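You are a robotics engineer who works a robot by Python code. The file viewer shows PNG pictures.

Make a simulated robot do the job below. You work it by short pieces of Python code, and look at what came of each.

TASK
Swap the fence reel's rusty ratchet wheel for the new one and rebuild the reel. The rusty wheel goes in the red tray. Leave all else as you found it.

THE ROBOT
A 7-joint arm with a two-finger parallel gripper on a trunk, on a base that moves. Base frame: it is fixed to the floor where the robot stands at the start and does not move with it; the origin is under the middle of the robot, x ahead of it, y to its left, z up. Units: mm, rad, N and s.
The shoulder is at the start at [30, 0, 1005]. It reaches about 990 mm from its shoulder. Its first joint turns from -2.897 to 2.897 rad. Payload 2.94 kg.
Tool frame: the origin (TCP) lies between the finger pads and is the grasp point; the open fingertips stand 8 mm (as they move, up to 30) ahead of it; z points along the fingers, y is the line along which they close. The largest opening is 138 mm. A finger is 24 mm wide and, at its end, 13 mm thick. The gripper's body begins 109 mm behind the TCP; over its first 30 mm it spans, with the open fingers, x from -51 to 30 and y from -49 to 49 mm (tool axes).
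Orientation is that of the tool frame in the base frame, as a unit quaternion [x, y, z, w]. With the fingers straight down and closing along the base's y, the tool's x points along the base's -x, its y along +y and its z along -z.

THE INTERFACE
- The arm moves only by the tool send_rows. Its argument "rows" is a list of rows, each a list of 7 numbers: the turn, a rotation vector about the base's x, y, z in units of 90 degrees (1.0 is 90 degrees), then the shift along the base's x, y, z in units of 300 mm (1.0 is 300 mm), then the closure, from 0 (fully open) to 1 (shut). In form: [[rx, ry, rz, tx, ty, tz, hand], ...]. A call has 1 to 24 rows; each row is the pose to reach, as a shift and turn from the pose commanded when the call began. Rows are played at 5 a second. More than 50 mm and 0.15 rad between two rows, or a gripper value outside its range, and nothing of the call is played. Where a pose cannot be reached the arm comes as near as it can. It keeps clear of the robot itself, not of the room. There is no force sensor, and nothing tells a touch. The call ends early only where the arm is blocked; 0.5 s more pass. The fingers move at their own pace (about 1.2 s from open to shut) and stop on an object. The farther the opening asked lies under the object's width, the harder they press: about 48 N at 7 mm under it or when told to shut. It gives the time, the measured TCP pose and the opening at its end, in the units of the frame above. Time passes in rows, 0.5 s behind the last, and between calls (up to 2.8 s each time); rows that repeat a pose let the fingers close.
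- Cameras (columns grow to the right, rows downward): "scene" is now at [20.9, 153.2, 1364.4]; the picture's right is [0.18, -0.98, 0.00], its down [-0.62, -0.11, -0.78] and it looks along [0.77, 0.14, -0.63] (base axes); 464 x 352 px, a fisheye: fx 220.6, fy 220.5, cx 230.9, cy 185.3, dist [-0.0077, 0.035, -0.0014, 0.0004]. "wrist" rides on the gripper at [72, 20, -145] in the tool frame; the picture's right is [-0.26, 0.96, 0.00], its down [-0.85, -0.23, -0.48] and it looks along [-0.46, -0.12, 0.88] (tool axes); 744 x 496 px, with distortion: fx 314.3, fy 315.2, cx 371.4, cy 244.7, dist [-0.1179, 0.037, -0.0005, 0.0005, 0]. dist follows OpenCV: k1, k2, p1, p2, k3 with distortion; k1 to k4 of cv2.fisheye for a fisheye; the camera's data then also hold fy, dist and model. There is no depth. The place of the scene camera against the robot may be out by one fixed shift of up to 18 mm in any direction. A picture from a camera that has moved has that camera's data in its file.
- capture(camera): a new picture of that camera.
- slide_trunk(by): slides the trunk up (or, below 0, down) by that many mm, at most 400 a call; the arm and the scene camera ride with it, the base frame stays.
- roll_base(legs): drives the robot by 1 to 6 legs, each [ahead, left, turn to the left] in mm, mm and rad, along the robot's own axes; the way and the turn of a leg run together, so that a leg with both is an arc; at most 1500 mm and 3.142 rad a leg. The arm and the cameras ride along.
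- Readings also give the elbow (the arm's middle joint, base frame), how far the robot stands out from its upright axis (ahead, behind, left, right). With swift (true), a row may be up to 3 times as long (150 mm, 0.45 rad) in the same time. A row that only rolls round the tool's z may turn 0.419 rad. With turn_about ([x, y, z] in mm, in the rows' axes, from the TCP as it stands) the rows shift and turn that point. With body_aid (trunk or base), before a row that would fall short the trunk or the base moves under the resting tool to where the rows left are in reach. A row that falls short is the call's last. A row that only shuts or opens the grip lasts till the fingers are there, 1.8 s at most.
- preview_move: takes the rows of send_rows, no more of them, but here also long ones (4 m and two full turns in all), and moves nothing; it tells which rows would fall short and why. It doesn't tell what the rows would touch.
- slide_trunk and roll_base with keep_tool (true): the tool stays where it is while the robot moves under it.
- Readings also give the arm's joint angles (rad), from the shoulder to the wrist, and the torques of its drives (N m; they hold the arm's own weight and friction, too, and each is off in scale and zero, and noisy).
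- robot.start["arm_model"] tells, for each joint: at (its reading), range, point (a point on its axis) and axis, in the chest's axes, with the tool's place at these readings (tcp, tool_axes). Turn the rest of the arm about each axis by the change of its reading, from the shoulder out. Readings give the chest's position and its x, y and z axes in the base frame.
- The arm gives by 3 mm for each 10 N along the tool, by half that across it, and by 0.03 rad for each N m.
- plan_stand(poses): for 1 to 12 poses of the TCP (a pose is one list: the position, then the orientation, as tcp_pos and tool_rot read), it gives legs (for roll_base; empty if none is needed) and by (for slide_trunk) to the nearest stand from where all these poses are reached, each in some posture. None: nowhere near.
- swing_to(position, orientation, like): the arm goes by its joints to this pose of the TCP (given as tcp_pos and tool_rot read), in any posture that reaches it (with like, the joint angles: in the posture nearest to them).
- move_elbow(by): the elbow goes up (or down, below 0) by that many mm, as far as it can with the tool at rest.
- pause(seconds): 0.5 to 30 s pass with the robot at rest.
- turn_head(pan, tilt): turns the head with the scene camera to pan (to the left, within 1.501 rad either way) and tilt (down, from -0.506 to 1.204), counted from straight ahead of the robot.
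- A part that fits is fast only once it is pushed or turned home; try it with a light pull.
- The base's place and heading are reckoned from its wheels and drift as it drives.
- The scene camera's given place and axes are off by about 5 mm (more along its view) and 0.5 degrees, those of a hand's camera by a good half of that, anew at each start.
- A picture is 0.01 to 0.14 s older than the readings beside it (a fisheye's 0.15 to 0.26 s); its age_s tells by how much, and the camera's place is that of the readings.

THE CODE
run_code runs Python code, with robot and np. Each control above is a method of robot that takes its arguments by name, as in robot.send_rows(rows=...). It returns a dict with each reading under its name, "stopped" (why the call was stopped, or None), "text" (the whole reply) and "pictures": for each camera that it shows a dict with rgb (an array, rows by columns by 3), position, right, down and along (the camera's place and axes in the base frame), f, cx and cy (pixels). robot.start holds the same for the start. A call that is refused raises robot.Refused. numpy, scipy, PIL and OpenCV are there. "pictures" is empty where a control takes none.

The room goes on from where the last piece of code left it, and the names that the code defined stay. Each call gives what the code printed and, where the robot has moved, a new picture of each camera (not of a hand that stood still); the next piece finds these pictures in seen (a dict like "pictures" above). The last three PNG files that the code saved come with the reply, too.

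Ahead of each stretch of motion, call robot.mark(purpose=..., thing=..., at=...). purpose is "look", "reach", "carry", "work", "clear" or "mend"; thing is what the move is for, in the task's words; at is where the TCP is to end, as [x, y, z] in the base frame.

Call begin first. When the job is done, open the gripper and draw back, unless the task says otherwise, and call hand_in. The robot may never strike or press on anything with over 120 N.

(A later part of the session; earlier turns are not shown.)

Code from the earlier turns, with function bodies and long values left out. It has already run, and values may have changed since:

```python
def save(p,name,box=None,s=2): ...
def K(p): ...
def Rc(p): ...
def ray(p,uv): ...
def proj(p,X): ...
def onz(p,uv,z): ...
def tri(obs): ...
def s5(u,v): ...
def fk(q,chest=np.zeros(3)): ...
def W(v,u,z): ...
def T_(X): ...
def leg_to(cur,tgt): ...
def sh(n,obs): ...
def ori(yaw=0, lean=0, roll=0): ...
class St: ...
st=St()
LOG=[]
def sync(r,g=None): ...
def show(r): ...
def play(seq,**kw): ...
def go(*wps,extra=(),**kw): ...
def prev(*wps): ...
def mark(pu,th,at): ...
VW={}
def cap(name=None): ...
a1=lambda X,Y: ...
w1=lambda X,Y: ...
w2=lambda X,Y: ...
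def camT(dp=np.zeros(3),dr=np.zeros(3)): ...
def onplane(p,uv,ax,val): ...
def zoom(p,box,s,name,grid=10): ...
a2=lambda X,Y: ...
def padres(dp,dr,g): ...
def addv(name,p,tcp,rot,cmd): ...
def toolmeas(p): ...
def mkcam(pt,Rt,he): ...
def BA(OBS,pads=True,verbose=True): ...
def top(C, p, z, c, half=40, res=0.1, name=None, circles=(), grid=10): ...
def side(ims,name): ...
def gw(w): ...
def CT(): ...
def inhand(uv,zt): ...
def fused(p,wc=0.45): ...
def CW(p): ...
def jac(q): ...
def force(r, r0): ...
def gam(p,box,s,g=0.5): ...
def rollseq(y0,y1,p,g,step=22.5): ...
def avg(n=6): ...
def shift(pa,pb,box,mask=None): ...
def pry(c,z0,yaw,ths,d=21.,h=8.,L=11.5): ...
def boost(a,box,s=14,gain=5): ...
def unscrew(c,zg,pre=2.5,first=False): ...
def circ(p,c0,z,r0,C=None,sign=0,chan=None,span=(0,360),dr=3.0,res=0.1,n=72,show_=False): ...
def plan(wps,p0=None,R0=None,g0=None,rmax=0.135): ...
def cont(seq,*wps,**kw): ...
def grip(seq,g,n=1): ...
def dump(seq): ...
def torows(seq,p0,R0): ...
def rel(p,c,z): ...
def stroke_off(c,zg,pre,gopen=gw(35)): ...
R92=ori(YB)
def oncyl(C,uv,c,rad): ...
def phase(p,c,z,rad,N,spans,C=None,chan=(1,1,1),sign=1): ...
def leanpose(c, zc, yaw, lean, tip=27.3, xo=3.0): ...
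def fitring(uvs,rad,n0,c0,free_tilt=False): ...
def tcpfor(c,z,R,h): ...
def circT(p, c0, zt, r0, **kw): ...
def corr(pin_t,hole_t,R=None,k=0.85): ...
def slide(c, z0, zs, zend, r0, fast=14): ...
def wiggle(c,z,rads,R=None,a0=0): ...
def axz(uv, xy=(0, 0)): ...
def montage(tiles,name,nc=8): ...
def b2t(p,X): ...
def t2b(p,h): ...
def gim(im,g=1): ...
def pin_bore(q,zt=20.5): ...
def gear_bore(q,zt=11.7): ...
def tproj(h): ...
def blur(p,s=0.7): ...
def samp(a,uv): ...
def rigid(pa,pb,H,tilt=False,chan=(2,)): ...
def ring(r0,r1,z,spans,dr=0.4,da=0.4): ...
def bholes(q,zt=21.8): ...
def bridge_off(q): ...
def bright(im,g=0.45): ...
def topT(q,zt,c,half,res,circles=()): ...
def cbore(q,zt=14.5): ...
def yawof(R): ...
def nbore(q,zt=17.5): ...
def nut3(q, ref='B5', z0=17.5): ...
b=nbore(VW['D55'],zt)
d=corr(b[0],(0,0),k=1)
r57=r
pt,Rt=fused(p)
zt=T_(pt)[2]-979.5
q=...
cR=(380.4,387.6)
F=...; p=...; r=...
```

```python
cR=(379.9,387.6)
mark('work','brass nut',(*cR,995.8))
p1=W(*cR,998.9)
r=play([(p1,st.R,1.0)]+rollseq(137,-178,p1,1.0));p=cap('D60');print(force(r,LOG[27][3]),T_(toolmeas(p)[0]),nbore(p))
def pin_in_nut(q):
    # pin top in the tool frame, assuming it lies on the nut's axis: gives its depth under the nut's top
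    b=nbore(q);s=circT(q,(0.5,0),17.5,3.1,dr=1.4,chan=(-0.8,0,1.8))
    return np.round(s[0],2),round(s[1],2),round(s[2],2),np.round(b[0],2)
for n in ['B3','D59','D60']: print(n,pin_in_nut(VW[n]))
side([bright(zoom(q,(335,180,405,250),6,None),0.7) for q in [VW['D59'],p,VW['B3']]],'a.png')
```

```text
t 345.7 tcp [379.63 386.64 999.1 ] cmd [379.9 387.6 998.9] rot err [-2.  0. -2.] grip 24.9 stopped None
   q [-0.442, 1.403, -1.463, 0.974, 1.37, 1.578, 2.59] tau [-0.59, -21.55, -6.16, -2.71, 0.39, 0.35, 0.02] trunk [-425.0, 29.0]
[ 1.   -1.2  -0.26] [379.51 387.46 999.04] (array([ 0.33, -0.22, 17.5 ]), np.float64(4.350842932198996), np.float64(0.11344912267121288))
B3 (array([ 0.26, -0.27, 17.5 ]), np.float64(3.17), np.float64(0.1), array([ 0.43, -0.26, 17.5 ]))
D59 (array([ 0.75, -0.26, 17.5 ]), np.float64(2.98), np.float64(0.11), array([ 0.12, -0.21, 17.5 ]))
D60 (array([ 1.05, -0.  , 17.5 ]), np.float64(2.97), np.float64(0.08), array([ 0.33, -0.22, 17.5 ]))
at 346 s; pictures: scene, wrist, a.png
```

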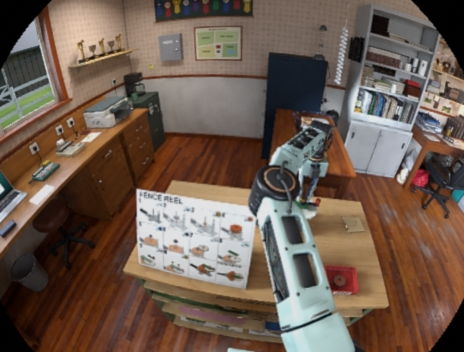

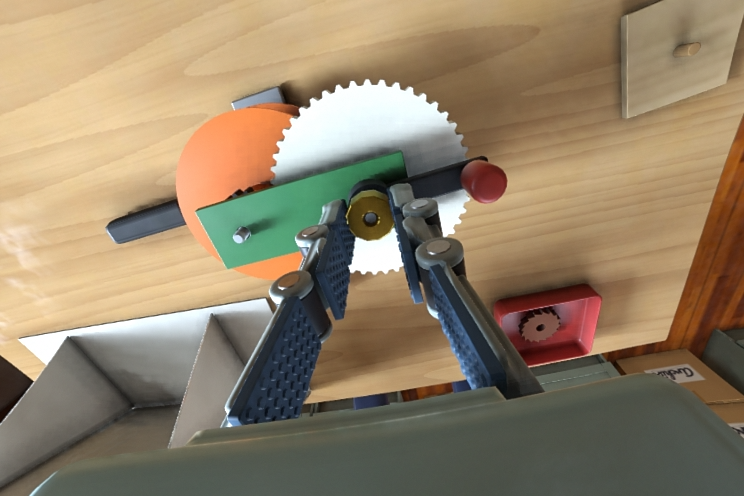

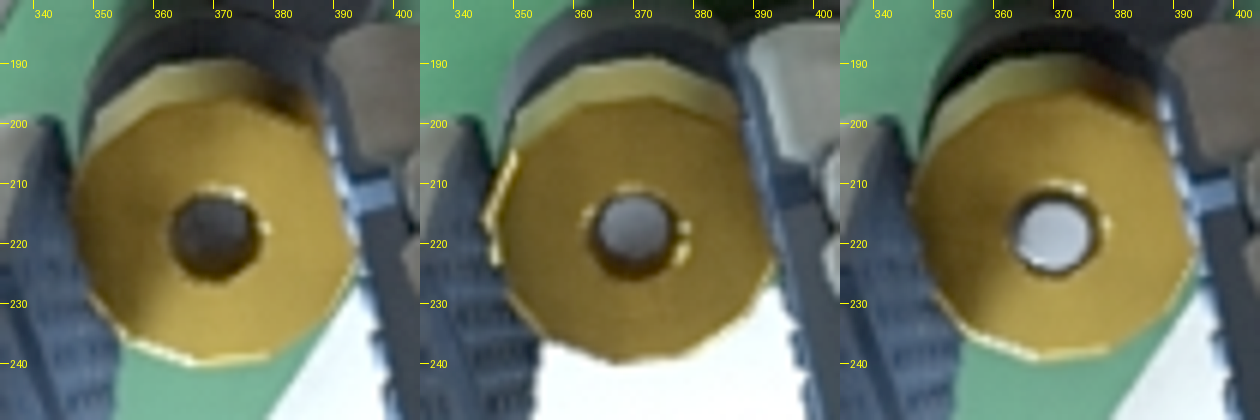

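```python
def stroke_on(c,zg,feed=0.8,y1=-178,y0=137,gopen=gw(35),gc=1.0):
    p1=W(*c,zg);p2=W(*c,zg-feed);ya=yawof(st.R)
    if ya>170: ya-=360
    play([(st.p,st.R,gopen),(p1,st.R,gopen)]+rollseq(ya,y0,p1,gopen)+[(p1,ori(y0),gc),(p1,ori(y0),gc)])
    q=cap()
    r=play([(p2,st.R,gc)]+rollseq(y0,y1,p2,gc));return r,q
cR=(380.0,387.5)
r,q=stroke_on(cR,998.9);VW['D61']=q;p=cap('D62')
print(force(r,LOG[27][3]),T_(toolmeas(q)[0]),T_(toolmeas(p)[0]))
for n in ['B3','D61','D62']: print(n,pin_in_nut(VW[n]))
side([bright(zoom(q_,(335,180,405,250),6,None),0.7) for q_ in [q,p,VW['B3']]],'a.png')
```

```text
t 350.6 tcp [378.9  387.21 999.9 ] cmd [380.  387.5 998.9] rot err [ 2. -1.  5.] grip 24.9 stopped None
   q [-0.375, 1.208, -1.051, 0.972, 0.972, 1.388, -2.836] tau [1.44, -21.2, -6.79, -3.85, -0.44, -0.16, 0.02] trunk [-425.0, 29.0]
t 354.2 tcp [379.53 388.06 999.7 ] cmd [380.  387.5 998.1] rot err [-2.  4. -2.] grip 24.9 stopped None
   q [-0.442, 1.403, -1.463, 0.972, 1.37, 1.58, 2.59] tau [-0.17, -21.45, -7.1, -2.67, 0.06, -0.11, 0.03] trunk [-425.0, 29.0]
[ 0.07  0.09 -0.4 ] [379.68 387.99 999.48] [379.26 387.81 999.01]
B3 (array([ 0.26, -0.27, 17.5 ]), np.float64(3.17), np.float64(0.1), array([ 0.43, -0.26, 17.5 ]))
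D61 (array([ 1.49,  0.07, 17.5 ]), np.float64(2.94), np.float64(0.01), array([ 0.81, -0.13, 17.5 ]))
D62 (array([ 1.09, -0.01, 17.5 ]), np.float64(3.02), np.float64(0.01), array([ 0.72, -0.18, 17.5 ]))
at 354 s; pictures: scene, wrist, a.png
```

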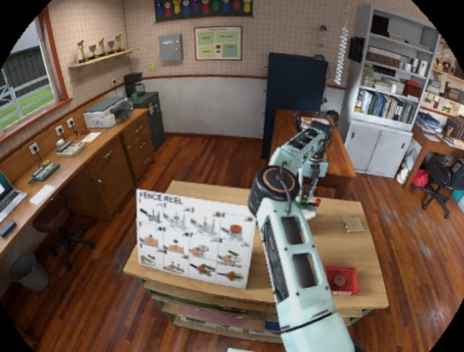

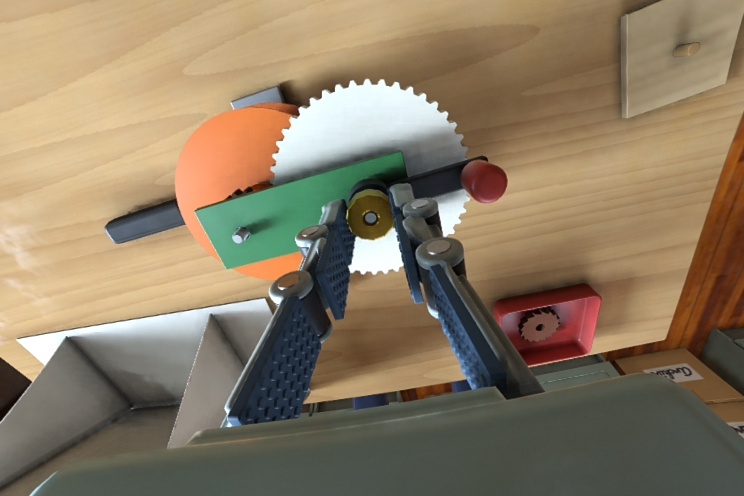

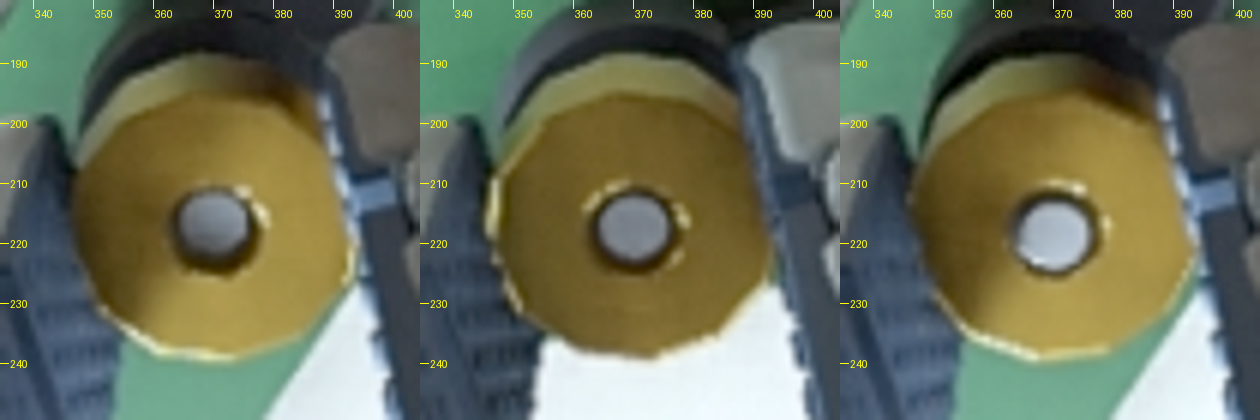

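```python
r,q=stroke_on(cR,997.4);VW['D63']=q;p=cap('D64')
print(force(r,LOG[27][3]),T_(toolmeas(q)[0]),T_(toolmeas(p)[0]))
def pin_vs_outline(q,zt=17.5):
    s=circT(q,(0.5,0),zt,3.1,dr=1.4,chan=(-0.8,0,1.8))
    # nut top: far edge against the background, near edge against its own wall
    o=circT(q,(0.3,0),zt,13.1,dr=1.2,span=[(-45,45),(135,225)])
    return round(s[0][0]-o[0][0],2),round(s[0][1]-o[0][1],2),round(s[1],2),round(o[1],2)
for n in ['B2','B3','D60','D61','D62','D63','D64']:
    if n=='B2':
        q_=VW[n];s=circT(q_,(0.5,0),33.5,3.1,dr=1.4,chan=(-0.8,0,1.8));o=circT(q_,(0.3,0),33.5,13.1,dr=1.5);b=nbore(q_,33.5);print(n,s,o,b)
    else:
        a=pin_in_nut(VW[n]);print(n,round(a[0][0]-a[3][0],2),pin_vs_outline(VW[n]))
side([bright(zoom(q_,(335,180,405,250),6,None),0.7) for q_ in [q,p,VW['B3']]],'a.png')
```

```text
t 359.1 tcp [379.8  387.29 998.3 ] cmd [380.  387.5 997.4] rot err [3. 1. 3.] grip 24.9 stopped None
   q [-0.374, 1.215, -1.054, 0.965, 0.977, 1.391, -2.833] tau [0.23, -21.42, -6.34, -4.59, -0.14, -0.17, 0.02] trunk [-425.0, 29.0]
t 362.7 tcp [380.9  388.35 995.2 ] cmd [380.  387.5 996.6] rot err [ 0.  2. -4.] grip 24.9 stopped None
   q [-0.443, 1.415, -1.471, 0.972, 1.384, 1.578, 2.588] tau [-1.33, -22.59, -7.75, -2.19, 0.24, 0.28, 0.07] trunk [-425.0, 29.0]
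[ 1.26 -1.18 -2.77] [379.77 387.55 997.32] [380.34 387.57 995.38]
B2 (array([-0.97, -0.29, 33.5 ]), np.float64(3.211934655164105), np.float64(0.0964310731326119)) (array([-0.59,  0.18, 33.5 ]), np.float64(12.68438452628095), np.float64(0.19636592343771841)) (array([-0.67, -0.42, 33.5 ]), np.float64(4.67603282541147), np.float64(0.19751951556371017))
B3 -0.17 (np.float64(-0.37), np.float64(0.1), np.float64(3.17), np.float64(13.1))
D60 0.72 (np.float64(0.58), np.float64(0.24), np.float64(2.97), np.float64(13.11))
D61 0.68 (np.float64(0.94), np.float64(0.43), np.float64(2.94), np.float64(13.19))
D62 0.37 (np.float64(0.14), np.float64(0.21), np.float64(3.02), np.float64(13.03))
D63 0.29 (np.float64(0.29), np.float64(0.18), np.float64(3.08), np.float64(13.18))
D64 0.0 (np.float64(-0.34), np.float64(0.02), np.float64(3.11), np.float64(13.13))
at 363 s; pictures: scene, wrist, a.png
```

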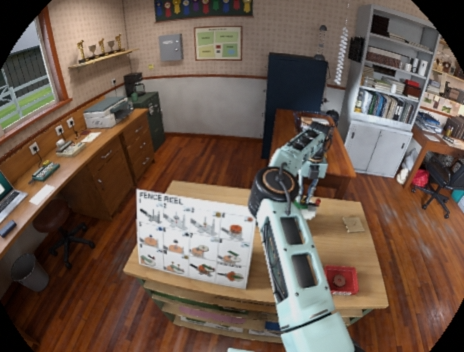

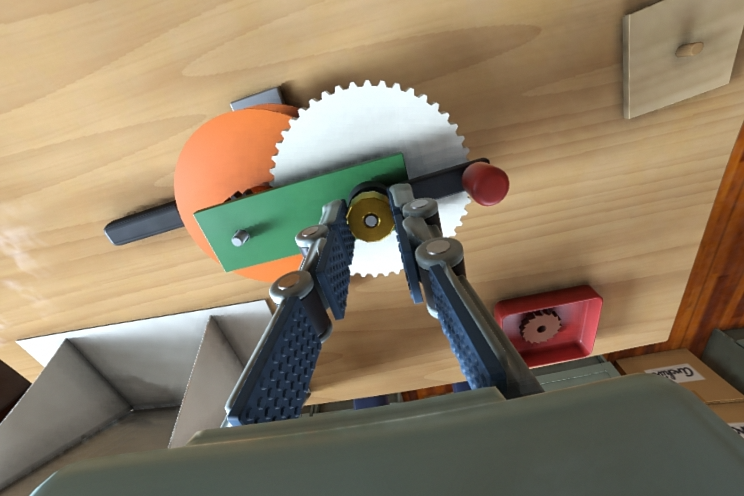

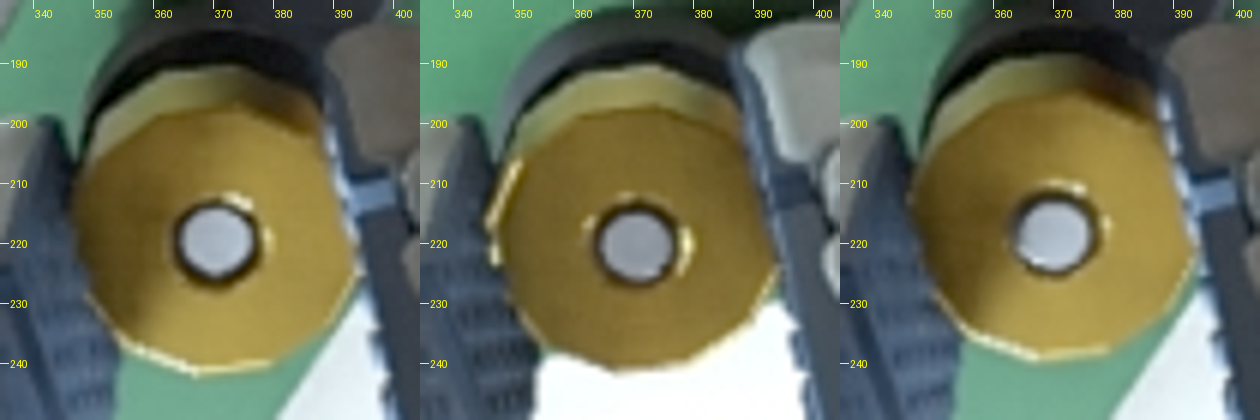

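```python
r,q=stroke_on(cR,996.8,feed=0.9);VW['D65']=q;p=cap('D66')
print(force(r,LOG[27][3]),T_(toolmeas(q)[0]),T_(toolmeas(p)[0]))
for n in ['B3','D63','D64','D65','D66']:
    a=pin_in_nut(VW[n]);print(n,round(a[0][0]-a[3][0],2),pin_vs_outline(VW[n]))
def reel_dir(q):
    pl=circ(q,(376.9,477.5),959.8,3.1,dr=2.2,chan=(1,0,1));return np.round(pl[0],2),round(pl[1],2)
for n in ['D60','D62','D64','D66']: print(n,reel_dir(VW[n]))
side([bright(zoom(q_,(335,180,405,250),6,None),0.7) for q_ in [q,p,VW['B3']]],'a.png')
```

```text
t 367.7 tcp [380.86 388.54 995.7 ] cmd [380.  387.5 996.8] rot err [1. 2. 1.] grip 24.9 stopped None
   q [-0.379, 1.218, -1.061, 0.97, 0.984, 1.389, -2.834] tau [0.73, -21.36, -6.63, -4.75, -0.17, -0.1, 0.01] trunk [-425.0, 29.0]
t 371.8 tcp [380.88 387.01 996.3 ] cmd [380.  387.5 995.9] rot err [0. 4. 4.] grip 24.9 stopped None
   q [-0.442, 1.415, -1.471, 0.972, 1.384, 1.58, 2.583] tau [0.1, -24.39, -8.88, -2.81, 0.06, -0.21, 0.01] trunk [-425.0, 29.0]
[-0.22  0.48 -5.5 ] [380.29 388.6  996.27] [380.16 387.21 995.7 ]
B3 -0.17 (np.float64(-0.37), np.float64(0.1), np.float64(3.17), np.float64(13.1))
D63 0.29 (np.float64(0.29), np.float64(0.18), np.float64(3.08), np.float64(13.18))
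D64 0.0 (np.float64(-0.34), np.float64(0.02), np.float64(3.11), np.float64(13.13))
D65 0.07 (np.float64(0.04), np.float64(0.25), np.float64(3.13), np.float64(13.28))
D66 -0.24 (np.float64(-0.86), np.float64(0.19), np.float64(3.16), np.float64(13.13))
D60 (array([377.29, 477.62]), np.float64(3.04))
D62 (array([377.22, 477.93]), np.float64(3.04))
D64 (array([377.05, 477.68]), np.float64(3.02))
D66 (array([376.81, 477.82]), np.float64(3.05))
at 372 s; pictures: scene, wrist, a.png
```

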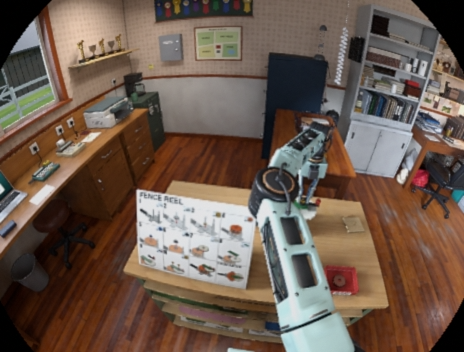

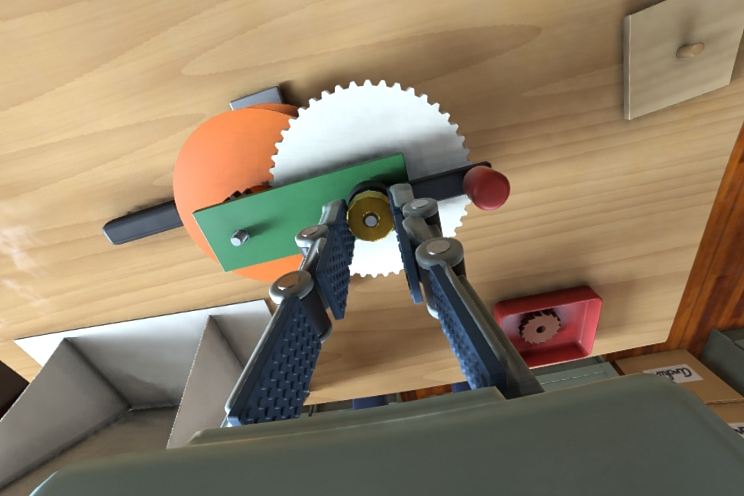

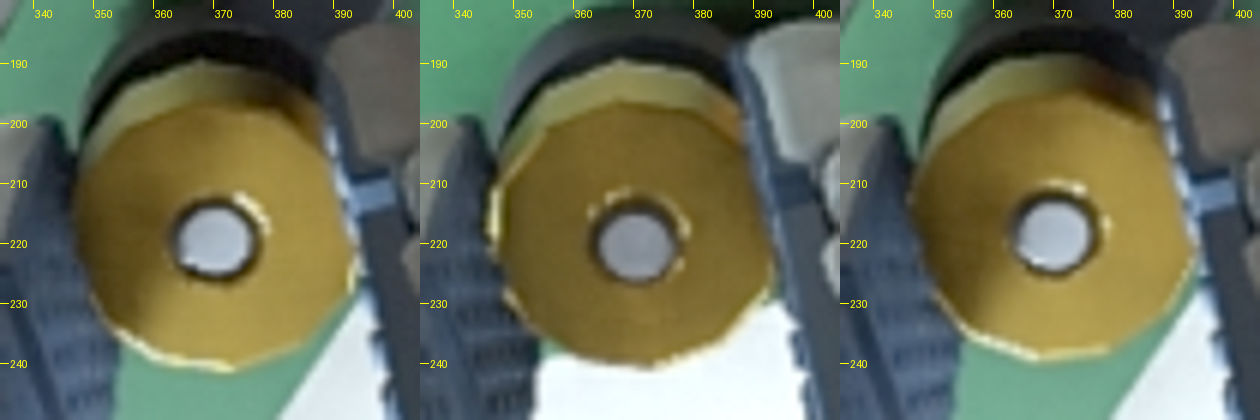

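```python
gl=gw(22.5)
r,q=stroke_on(cR,995.8,feed=1.0,y1=-10,gc=gl);VW['D67']=q
def stuck(r,w0): return abs(r['joint torques'][6])>0.22 or r['grip_width']>w0+0.45
w0=q['grip'];print('w0',w0)
y=-10
while not stuck(r,w0) and y>-165:
    y-=15;r=play([(st.p,ori(y),gl)])
p=cap('D68');print('yaw',y,force(r,LOG[27][3]),reel_dir(p))
for n in ['B3','D65','D67','D68']:
    a=pin_in_nut(VW[n]);print(n,round(a[0][0]-a[3][0],2),pin_vs_outline(VW[n]))
side([bright(zoom(q_,(335,180,405,250),6,None),0.7) for q_ in [q,p,VW['B2']]],'a.png')
```

```text
t 377.6 tcp [379.1  386.74 996.2 ] cmd [380.  387.5 995.8] rot err [4. 3. 3.] grip 25.3 stopped None
   q [-0.38, 1.22, -1.07, 0.972, 0.993, 1.395, -2.841] tau [1.98, -19.89, -6.42, -4.65, -0.49, -0.47, 0.04] trunk [-425.0, 29.0]
t 379.9 tcp [380.1  386.85 997.  ] cmd [380.  387.5 994.8] rot err [-4. -9. -1.] grip 25.3 stopped None
   q [-0.433, 1.323, -1.307, 0.988, 1.223, 1.485, -0.33] tau [1.44, -19.06, -7.26, -1.25, -1.32, 0.59, 0.1] trunk [-425.0, 29.0]
w0 25.3
t 380.5 tcp [380.   386.83 996.9 ] cmd [380.  387.5 994.8] rot err [-4. -1.  2.] grip 25.3 stopped None
   q [-0.431, 1.326, -1.311, 0.979, 1.223, 1.492, -0.068] tau [1.84, -18.54, -7.08, -2.28, -1.19, 0.6, 0.14] trunk [-425.0, 29.0]
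t 381.2 tcp [380.48 387.95 996.6 ] cmd [380.  387.5 994.8] rot err [-5. -2.  5.] grip 26.5 stopped None
   q [-0.435, 1.346, -1.344, 0.977, 1.257, 1.511, 0.19] tau [2.08, -19.25, -7.53, -1.35, -0.96, 0.21, 0.22] trunk [-425.0, 29.0]
yaw -40 [2.78 3.16 1.69] (array([376.84, 477.45]), np.float64(3.4))
B3 -0.17 (np.float64(-0.37), np.float64(0.1), np.float64(3.17), np.float64(13.1))
D65 0.07 (np.float64(0.04), np.float64(0.25), np.float64(3.13), np.float64(13.28))
D67 -0.22 (np.float64(-0.46), np.float64(0.14), np.float64(3.17), np.float64(13.12))
D68 -0.36 (np.float64(0.33), np.float64(-0.72), np.float64(3.76), np.float64(13.27))
at 381 s; pictures: scene, wrist, a.png
```

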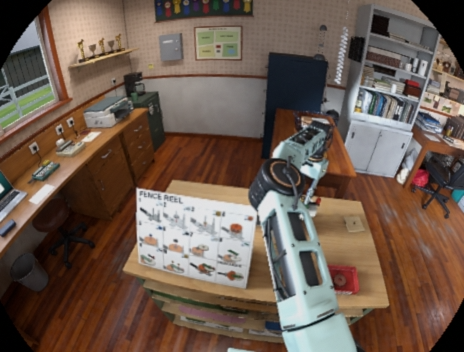

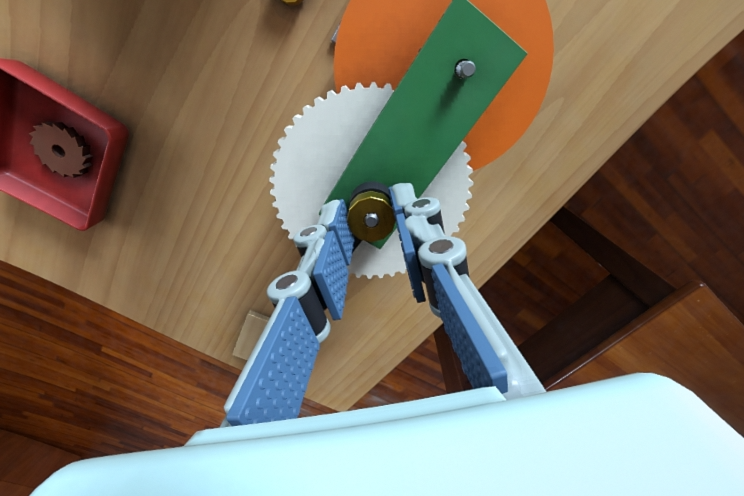

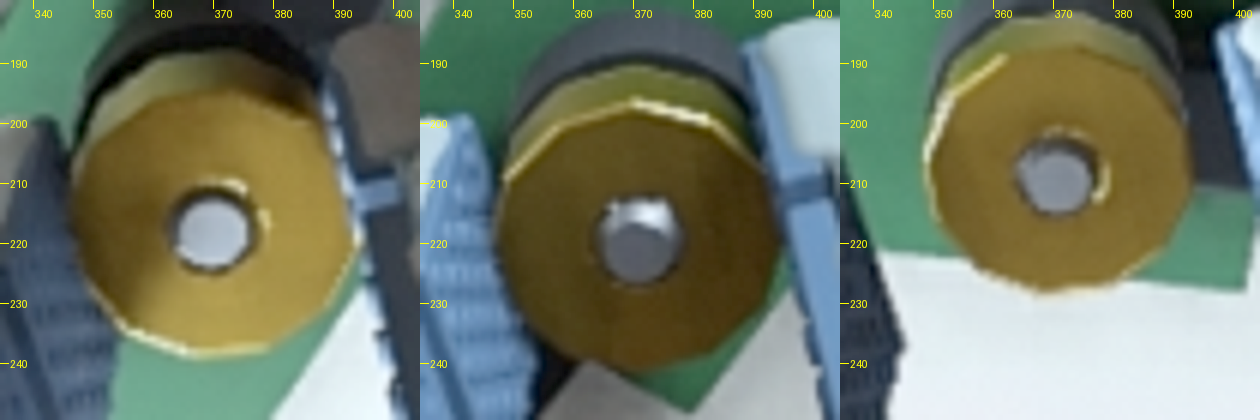

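```python
r0=st.r
r=play([(W(*cR,995.8),ori(-40),1.0)]*2);p=cap('D69');r69=r;print(force(r,r0),reel_dir(p))
r=play([(W(*cR,998.0),ori(-40),1.0)]);p2=cap('D70');print('pull',force(r,r69),reel_dir(p2),T_(toolmeas(p)[0]),T_(toolmeas(p2)[0]))
print('gear shift',shift(p,p2,(268,80,340,180)),'nut',shift(p,p2,(348,192,394,240)))
side([bright(zoom(q_,(335,180,405,250),6,None),0.7) for q_ in [VW['D68'],p,p2]],'a.png')
```

```text
t 381.6 tcp [380.36 388.03 996.6 ] cmd [380.  387.5 995.8] rot err [-6. -4.  5.] grip 26.1 stopped None
   q [-0.438, 1.344, -1.346, 0.984, 1.257, 1.508, 0.185] tau [1.57, -20.65, -8.23, -1.8, -0.95, 0.15, 0.04] trunk [-425.0, 29.0]
[-0.23 -0.39 -2.38] (array([376.49, 477.26]), np.float64(3.39))
t 382.0 tcp [380.36 388.03 996.6 ] cmd [380.  387.5 998. ] rot err [-5. -2.  5.] grip 26.1 stopped None
   q [-0.438, 1.344, -1.344, 0.984, 1.257, 1.508, 0.185] tau [1.19, -22.39, -8.68, -1.84, -1.0, 0.16, 0.08] trunk [-425.0, 29.0]
pull [ 0.24 -0.3  -2.72] (array([376.64, 477.46]), np.float64(3.41)) [379.11 387.14 995.84] [379.07 387.17 995.81]
gear shift [ 0. -0.] nut [-0.05  0.  ]
at 382 s; pictures: scene, wrist, a.png
```

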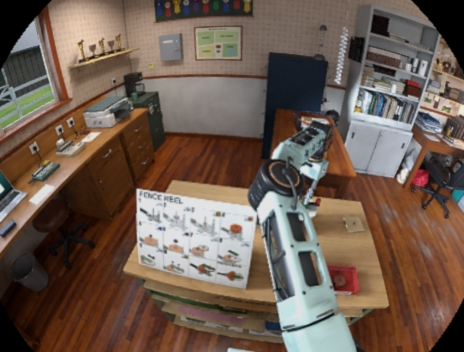

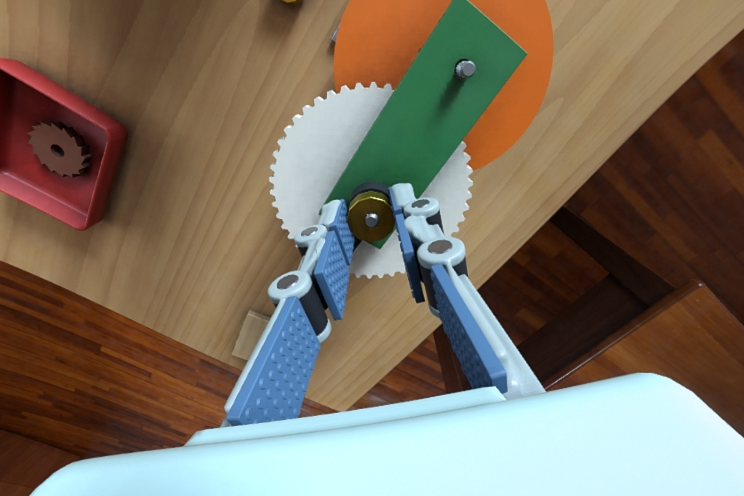

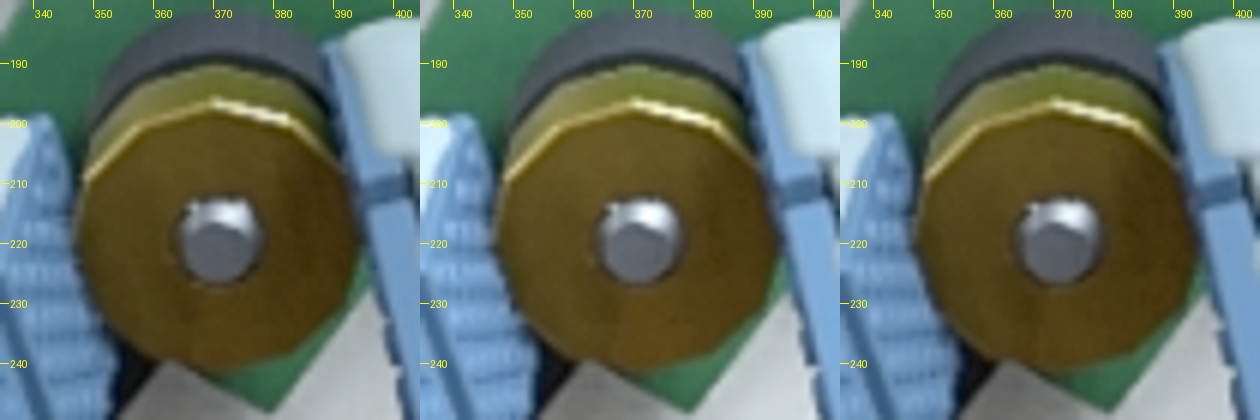

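```python
r=play([(W(*cR,995.5),ori(-41),1.0),(W(*cR,995.5),ori(-43.5),1.0)]);p3=cap('D71');print(force(r,r69),reel_dir(p3))
def rot_in_img(pa,pb,H,chan=(0,1,2)): return rigid(pa,pb,H,chan=chan)
Hn=ring(11,15,17.5,[(-70,70),(140,220)],0.2,1.5)
print('nut in hand (deg)',np.degrees(rigid(p2,p3,Hn,chan=(0,1))[0][3]/75))
for q_ in (p2,p3):
    pl=circ(q_,(376.9,477.5),959.8,3.1,dr=2.2,chan=(1,0,1))[0];pr=circ(q_,(380,387.5),979.5,3.1,dr=1.5)[0];print(np.degrees(np.arctan2(*(pl-pr)[::-1])))
side([bright(zoom(q_,(335,180,405,250),6,None),0.7) for q_ in [p2,p3]],'a.png')
```

```text
t 382.8 tcp [380.46 388.05 996.6 ] cmd [380.  387.5 995.5] rot err [-4.  0.  3.] grip 26.1 stopped None
   q [-0.436, 1.346, -1.344, 0.979, 1.255, 1.51, 0.25] tau [0.92, -21.46, -8.01, -2.7, -0.26, -0.42, 0.3] trunk [-425.0, 29.0]
[-3.03 -1.05 -0.1 ] (array([376.98, 477.36]), np.float64(3.38))
nut in hand (deg) -0.14514930809980855
91.97202724377779
91.86528147305495
at 383 s; pictures: scene, wrist, a.png
```

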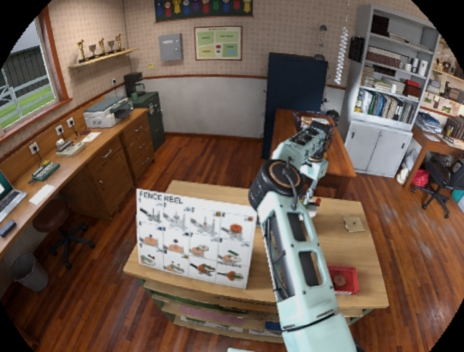

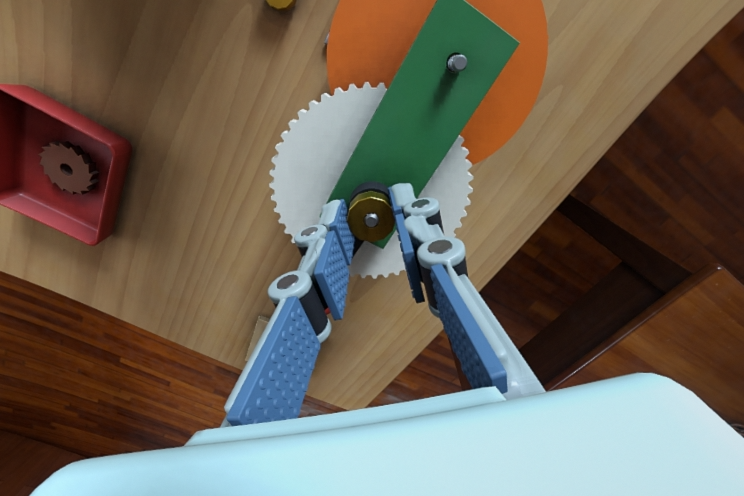

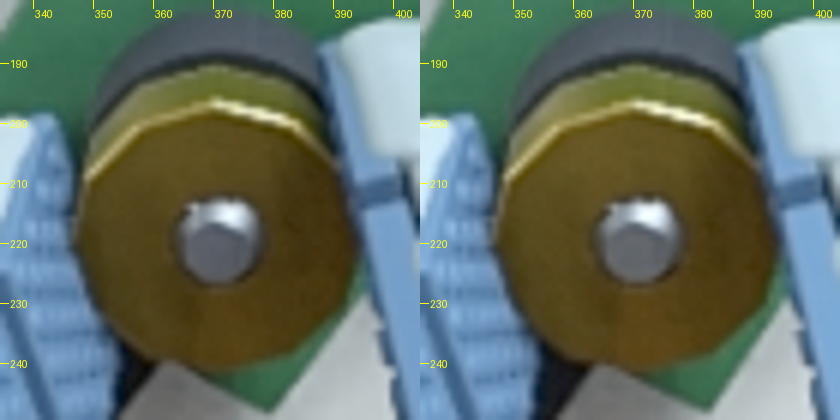

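```python
def reel_ang(q_,R_=(380,387.5),L_=(376.9,477.5)):
    pl=circ(q_,L_,959.8,3.1,dr=2.6,chan=(1,0,1))[0];pr=circ(q_,R_,979.5,3.1,dr=1.5)[0];return round(float(np.degrees(np.arctan2(*(pl-pr)[::-1]))),2),np.round(pl,1),np.round(pr,1)
y=-43.5
for k in range(5):
    y-=3.5;r=play([(st.p,ori(y),1.0)]);p=cap('D72');a=reel_ang(p)
    print('yaw',y,'reel',a,'nut in hand',round(np.degrees(rigid(p2,p,Hn,chan=(0,1))[0][3]/75),2))
    if r['joint torques'][6]>0.5 or abs(a[0]-91.9)>0.6 or r['grip_width']>26.4: break
side([bright(zoom(q_,(335,180,405,250),6,None),0.7) for q_ in [p2,p]],'a.png')
```

```text
t 383.2 tcp [380.46 388.05 996.5 ] cmd [380.  387.5 995.5] rot err [-4.  0. 14.] grip 26.1 stopped None
   q [-0.436, 1.346, -1.344, 0.979, 1.255, 1.51, 0.302] tau [1.18, -21.53, -7.96, -2.09, -0.17, -0.25, 0.29] trunk [-425.0, 29.0]
yaw -47.0 reel (92.24, array([376.7, 477.5]), array([380.2, 387. ])) nut in hand -0.15
t 383.6 tcp [380.46 388.05 996.5 ] cmd [380.  387.5 995.5] rot err [-5. -1. 12.] grip 26.1 stopped None
   q [-0.436, 1.346, -1.344, 0.977, 1.255, 1.51, 0.365] tau [1.48, -20.85, -7.75, -2.58, -0.1, -0.15, 0.34] trunk [-425.0, 29.0]
yaw -50.5 reel (91.68, array([377.2, 477.3]), array([379.8, 387.8])) nut in hand -0.34
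t 384.0 tcp [380.44 388.14 996.5 ] cmd [380.  387.5 995.5] rot err [-5. -4. 17.] grip 26.1 stopped None
   q [-0.438, 1.344, -1.344, 0.983, 1.255, 1.51, 0.421] tau [1.08, -21.19, -7.47, -1.85, -0.43, 0.2, 0.4] trunk [-425.0, 29.0]
yaw -54.0 reel (91.84, array([377.1, 477.5]), array([380., 388.])) nut in hand -0.26
t 384.6 tcp [380.9  388.86 995.2 ] cmd [380.  387.5 995.5] rot err [-2. -3. 14.] grip 26.1 stopped None
   q [-0.438, 1.344, -1.344, 0.983, 1.257, 1.508, 0.483] tau [1.76, -21.18, -7.62, -2.58, -0.27, -0.12, 0.51] trunk [-425.0, 29.0]
yaw -57.5 reel (91.88, array([377.2, 477.4]), array([380.1, 387.7])) nut in hand -2.2
at 385 s; pictures: scene, wrist, a.png
```

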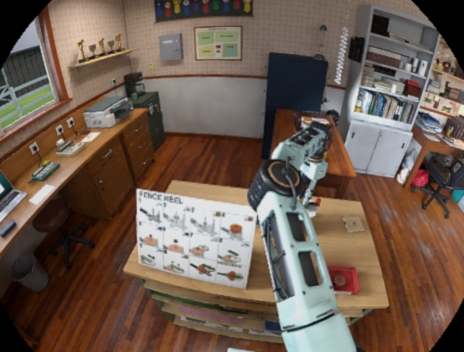

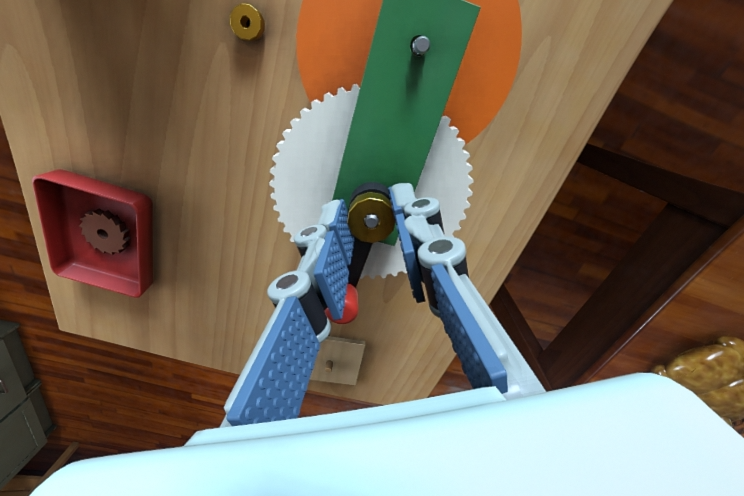

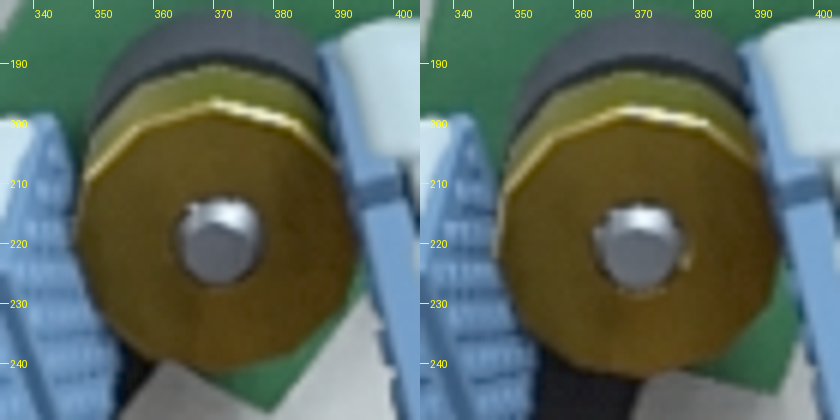

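```python
mark('clear','brass nut',(*cR,1020))
play([(st.p,st.R,gw(36))]);p=cap('D73')
mark('reach','brass nut',(245,465,849.5))
wps=[dict(p=(*cR,1024),step=24,rad=8,R=ori(-50)),dict(p=(250,462,1020),rad=45,R=ori(30)),dict(p=(245,465,885),rad=10,R=ori(91.3)),dict(p=(245,465,849.5),step=14)]
prev(*wps)
r=go(*wps);p=cap('D74')
zt=T_(fused(p)[0])[2]-832.3;b=nbore(p,zt);print(zt,b,nut3(p));d=corr(b[0],(0,0),k=1);print(d)
side([zoom(VW[n],(335,180,405,250),6,None) for n in ['D73','D74','D55']],'a.png')
```

```text
t 385.3 tcp [380.79 388.42 995.1 ] cmd [380.  387.5 995.5] rot err [-3. -5.  6.] grip 36.3 stopped None
   q [-0.438, 1.344, -1.344, 0.984, 1.255, 1.508, 0.492] tau [0.13, -21.29, -7.63, -3.21, -0.09, -0.19, 0.05] trunk [-425.0, 29.0]
rows 23
every row is in reach
t 390.4 tcp [244.38 464.41 850.6 ] cmd [245.  465.  849.5] rot err [ 0.  3. -1.] grip 36.3 stopped None
   q [-0.754, 1.227, -0.97, 1.658, 1.213, 0.979, -2.274] tau [0.26, -17.96, -7.44, -2.57, -0.16, -0.25, 0.06] trunk [-425.0, 29.0]
17.499226744825137 (array([-1.78, -1.06, 17.5 ]), np.float64(4.323525277236306), np.float64(0.07595069337209948)) (array([-1.28, -1.12, 17.5 ]), np.float64(12.68976825558179), np.float64(0.15035118617122656))
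[1.02 1.81]
at 390 s; pictures: scene, wrist, a.png
```

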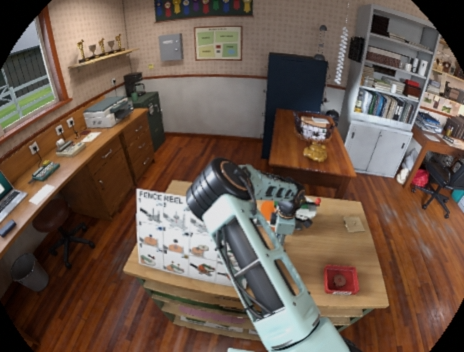

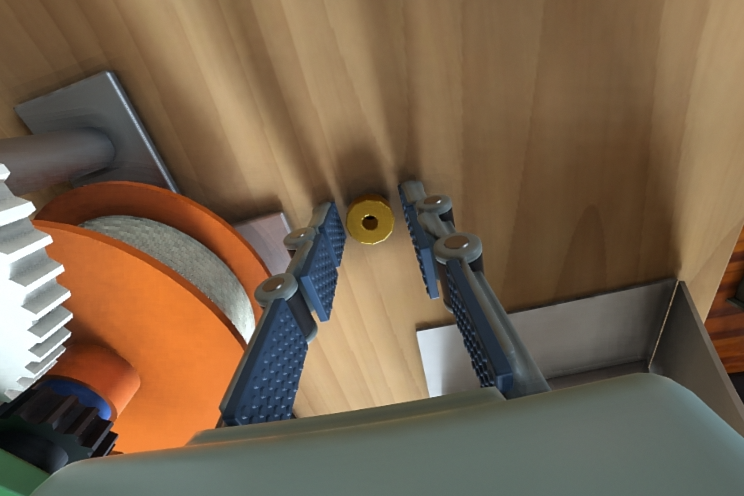

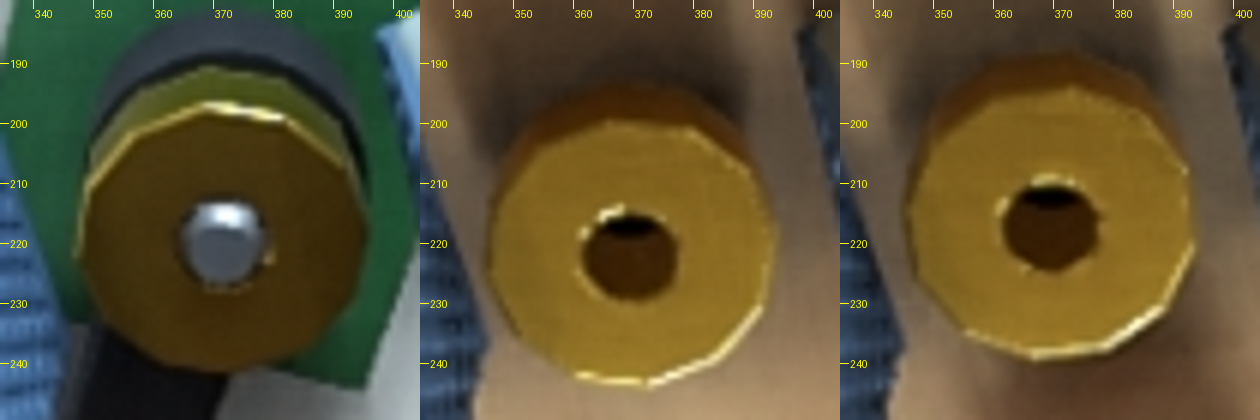

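```python
q=W(245+0.8,465+1.7,849.5)
play([(q,st.R,gw(31)),(q,st.R,1.0)]);p=cap('D75');print(nbore(p,17.5),nut3(p))
assert st.r['grip_width']<25.6
cL=(376.7,477.5)
mark('carry','brass nut',(*cL,987))
r=go(dict(p=(247,467,900),step=26,rad=20),dict(p=(268,470,1006),rad=45,R=ori(112)),dict(p=(*cL,1001),rad=4,R=ori(137)),dict(p=(*cL,993),step=5));r76=r
p=cap('D76');print(nbore(p,17.5),nut3(p));pt=T_(fused(p)[0]);zt=pt[2]-959.8;print(pt,zt)
side([bright(topT(p,z,(0,0),8,0.04,[(0,-0.15,r_)]),0.7) for z,r_ in [(17.5,4.3),(28.3,4.3),(zt,3.1)]],'a.png')
bright(top(CW(p),p,950.7,(378,465),(45,50),0.1,None,[(376.9,477.5,13)],10),0.8).save('b.png')
```

```text
t 391.2 tcp [245.98 467.   851.  ] cmd [245.8 466.7 849.5] rot err [ 0.  3. -1.] grip 24.6 stopped None
   q [-0.757, 1.227, -0.97, 1.656, 1.211, 0.981, -2.267] tau [0.83, -17.28, -7.53, -3.26, -0.04, -0.08, 0.0] trunk [-425.0, 29.0]
(array([ 0.07, -0.06, 17.5 ]), np.float64(4.331717431146023), np.float64(0.09410960413050029)) (array([ 0.58, -0.09, 17.5 ]), np.float64(12.647272055067829), np.float64(0.1298620533307222))
t 393.7 tcp [376.04 476.45 994.3 ] cmd [376.7 477.5 993. ] rot err [-0. -0. -1.] grip 24.6 stopped None
   q [-0.501, 1.187, -0.984, 0.981, 0.913, 1.349, -2.676] tau [-0.05, -22.13, -6.14, -4.59, -0.04, -0.25, 0.03] trunk [-425.0, 29.0]
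(array([-0.39, -0.03, 17.5 ]), np.float64(4.067086328973136), np.float64(0.10296061696584546)) (array([ 0.15, -0.68, 17.5 ]), np.float64(13.267276109073165), np.float64(0.15104299045976166))
[376.38 476.91 993.2 ] 33.397595818815944
at 394 s; pictures: scene, wrist, a.png, b.png
```

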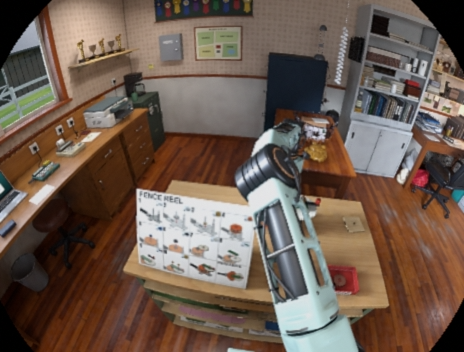

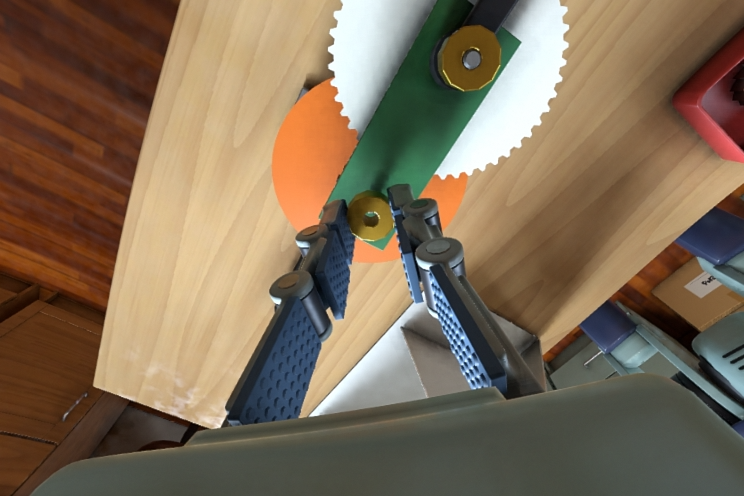

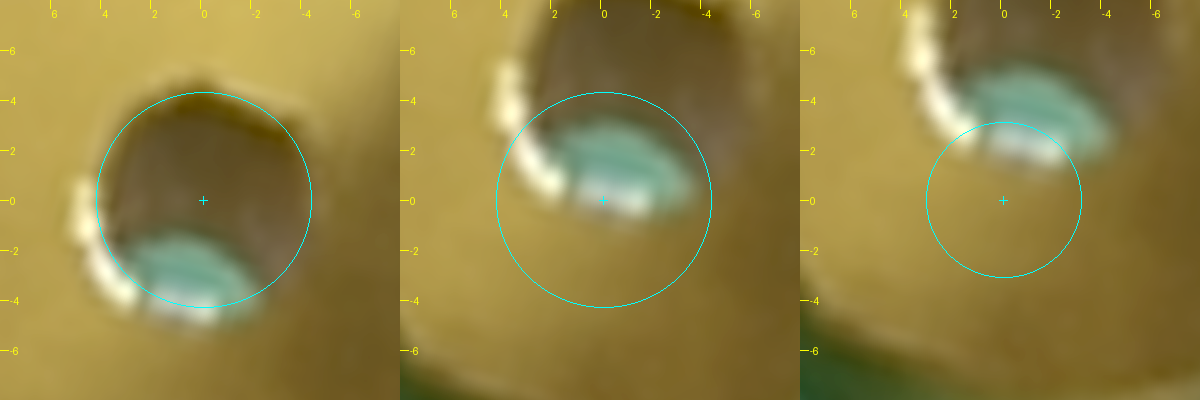

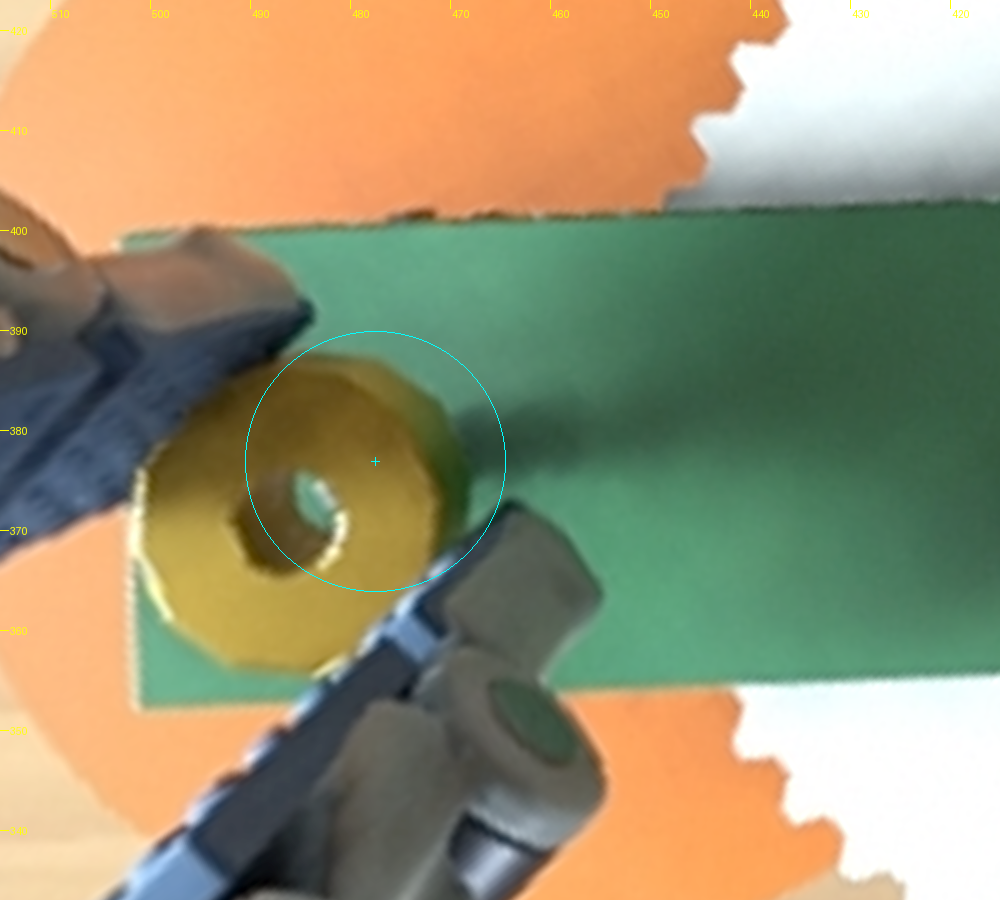

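```python
print(circ(p,(380,387.5),979.5,3.1,dr=1.8,chan=(-0.8,0,1.8)))
cL=(376.9,477.6)
r=go(dict(p=(*cL,985.5),step=2.2));F=force(r,r76);p=cap('D77');print('F',F,T_(toolmeas(p)[0]),nbore(p))
side([bright(zoom(q,(335,180,405,250),6,None),0.7) for q in [VW['D76'],p,VW['A16']]],'a.png')
```

```text
(array([380.16, 387.29]), np.float64(3.652072224683495), np.float64(0.10090880179554174))
t 395.0 tcp [376.67 476.89 986.3 ] cmd [376.9 477.6 985.5] rot err [-1.  3. -3.] grip 24.6 stopped None
   q [-0.499, 1.197, -0.977, 0.983, 0.915, 1.339, -2.676] tau [1.24, -21.52, -6.45, -5.44, -0.19, -0.19, 0.04] trunk [-425.0, 29.0]
F [-0.26  1.07  0.31] [375.81 477.82 985.35] (array([ 0.01, -0.24, 17.5 ]), np.float64(4.309775392400177), np.float64(0.1033207840146746))
at 395 s; pictures: scene, wrist, a.png
```

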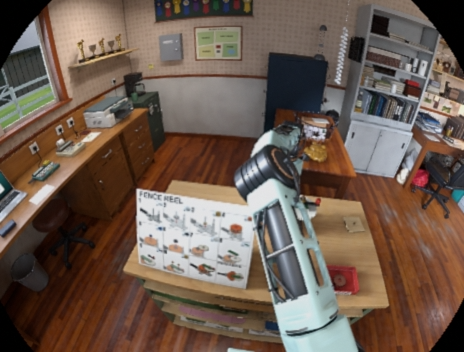

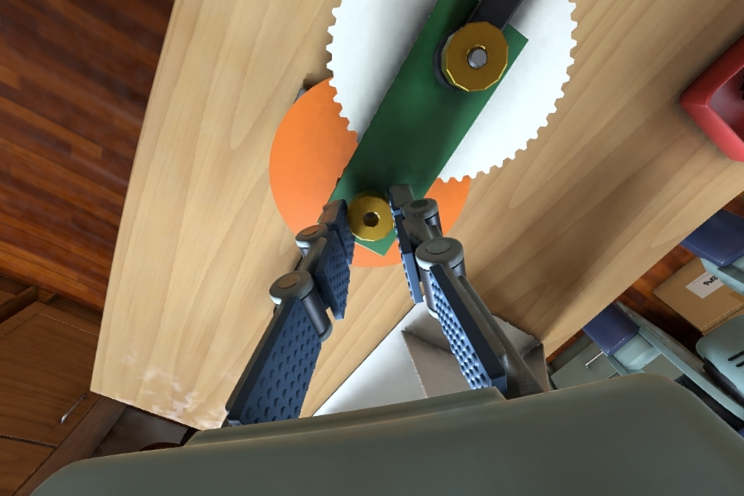

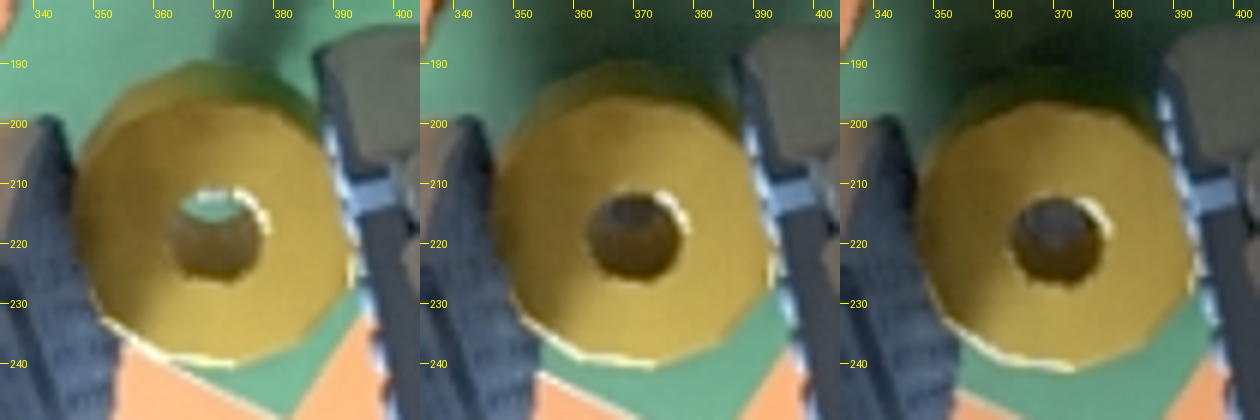

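```python
cL=(376.7,477.6)
mark('work','brass nut',(*cL,981))
p1=W(*cL,983.6)
r=play([(p1,st.R,1.0)]);F=force(r,r76);p=cap('D78');print('F',F,T_(toolmeas(p)[0]),shift(VW['D77'],p,(440,20,512,95)))
if F[2]>1.2:
    r=play(rollseq(137,-178,p1,1.0));p=cap('D79');print(force(r,LOG[17][3]),T_(toolmeas(p)[0]),nbore(p))
side([bright(zoom(q,(335,180,405,250),6,None),0.7) for q in [VW['D78'],p,VW['A15']]],'a.png')
```

```text
t 395.4 tcp [376.67 476.89 986.3 ] cmd [376.7 477.6 983.6] rot err [-0. -0. -3.] grip 24.6 stopped None
   q [-0.497, 1.197, -0.976, 0.981, 0.915, 1.339, -2.676] tau [2.48, -19.5, -6.7, -4.97, -0.67, -0.56, 0.04] trunk [-425.0, 29.0]
F [-1.24  2.94  3.35] [375.88 477.85 985.31] [0.08 0.1 ]
t 398.8 tcp [375.86 478.76 984.4 ] cmd [376.7 477.6 983.6] rot err [-2.  0.  2.] grip 24.6 stopped None
   q [-0.585, 1.412, -1.433, 0.99, 1.361, 1.545, 2.719] tau [0.83, -20.67, -7.14, -2.42, -0.18, 0.14, -0.01] trunk [-425.0, 29.0]
[ 0.62 -0.09  0.97] [375.37 478.58 984.78] (array([ 0.1 , -0.38, 17.5 ]), np.float64(4.253772040859206), np.float64(0.09807630709392479))
at 399 s; pictures: scene, wrist, a.png
```

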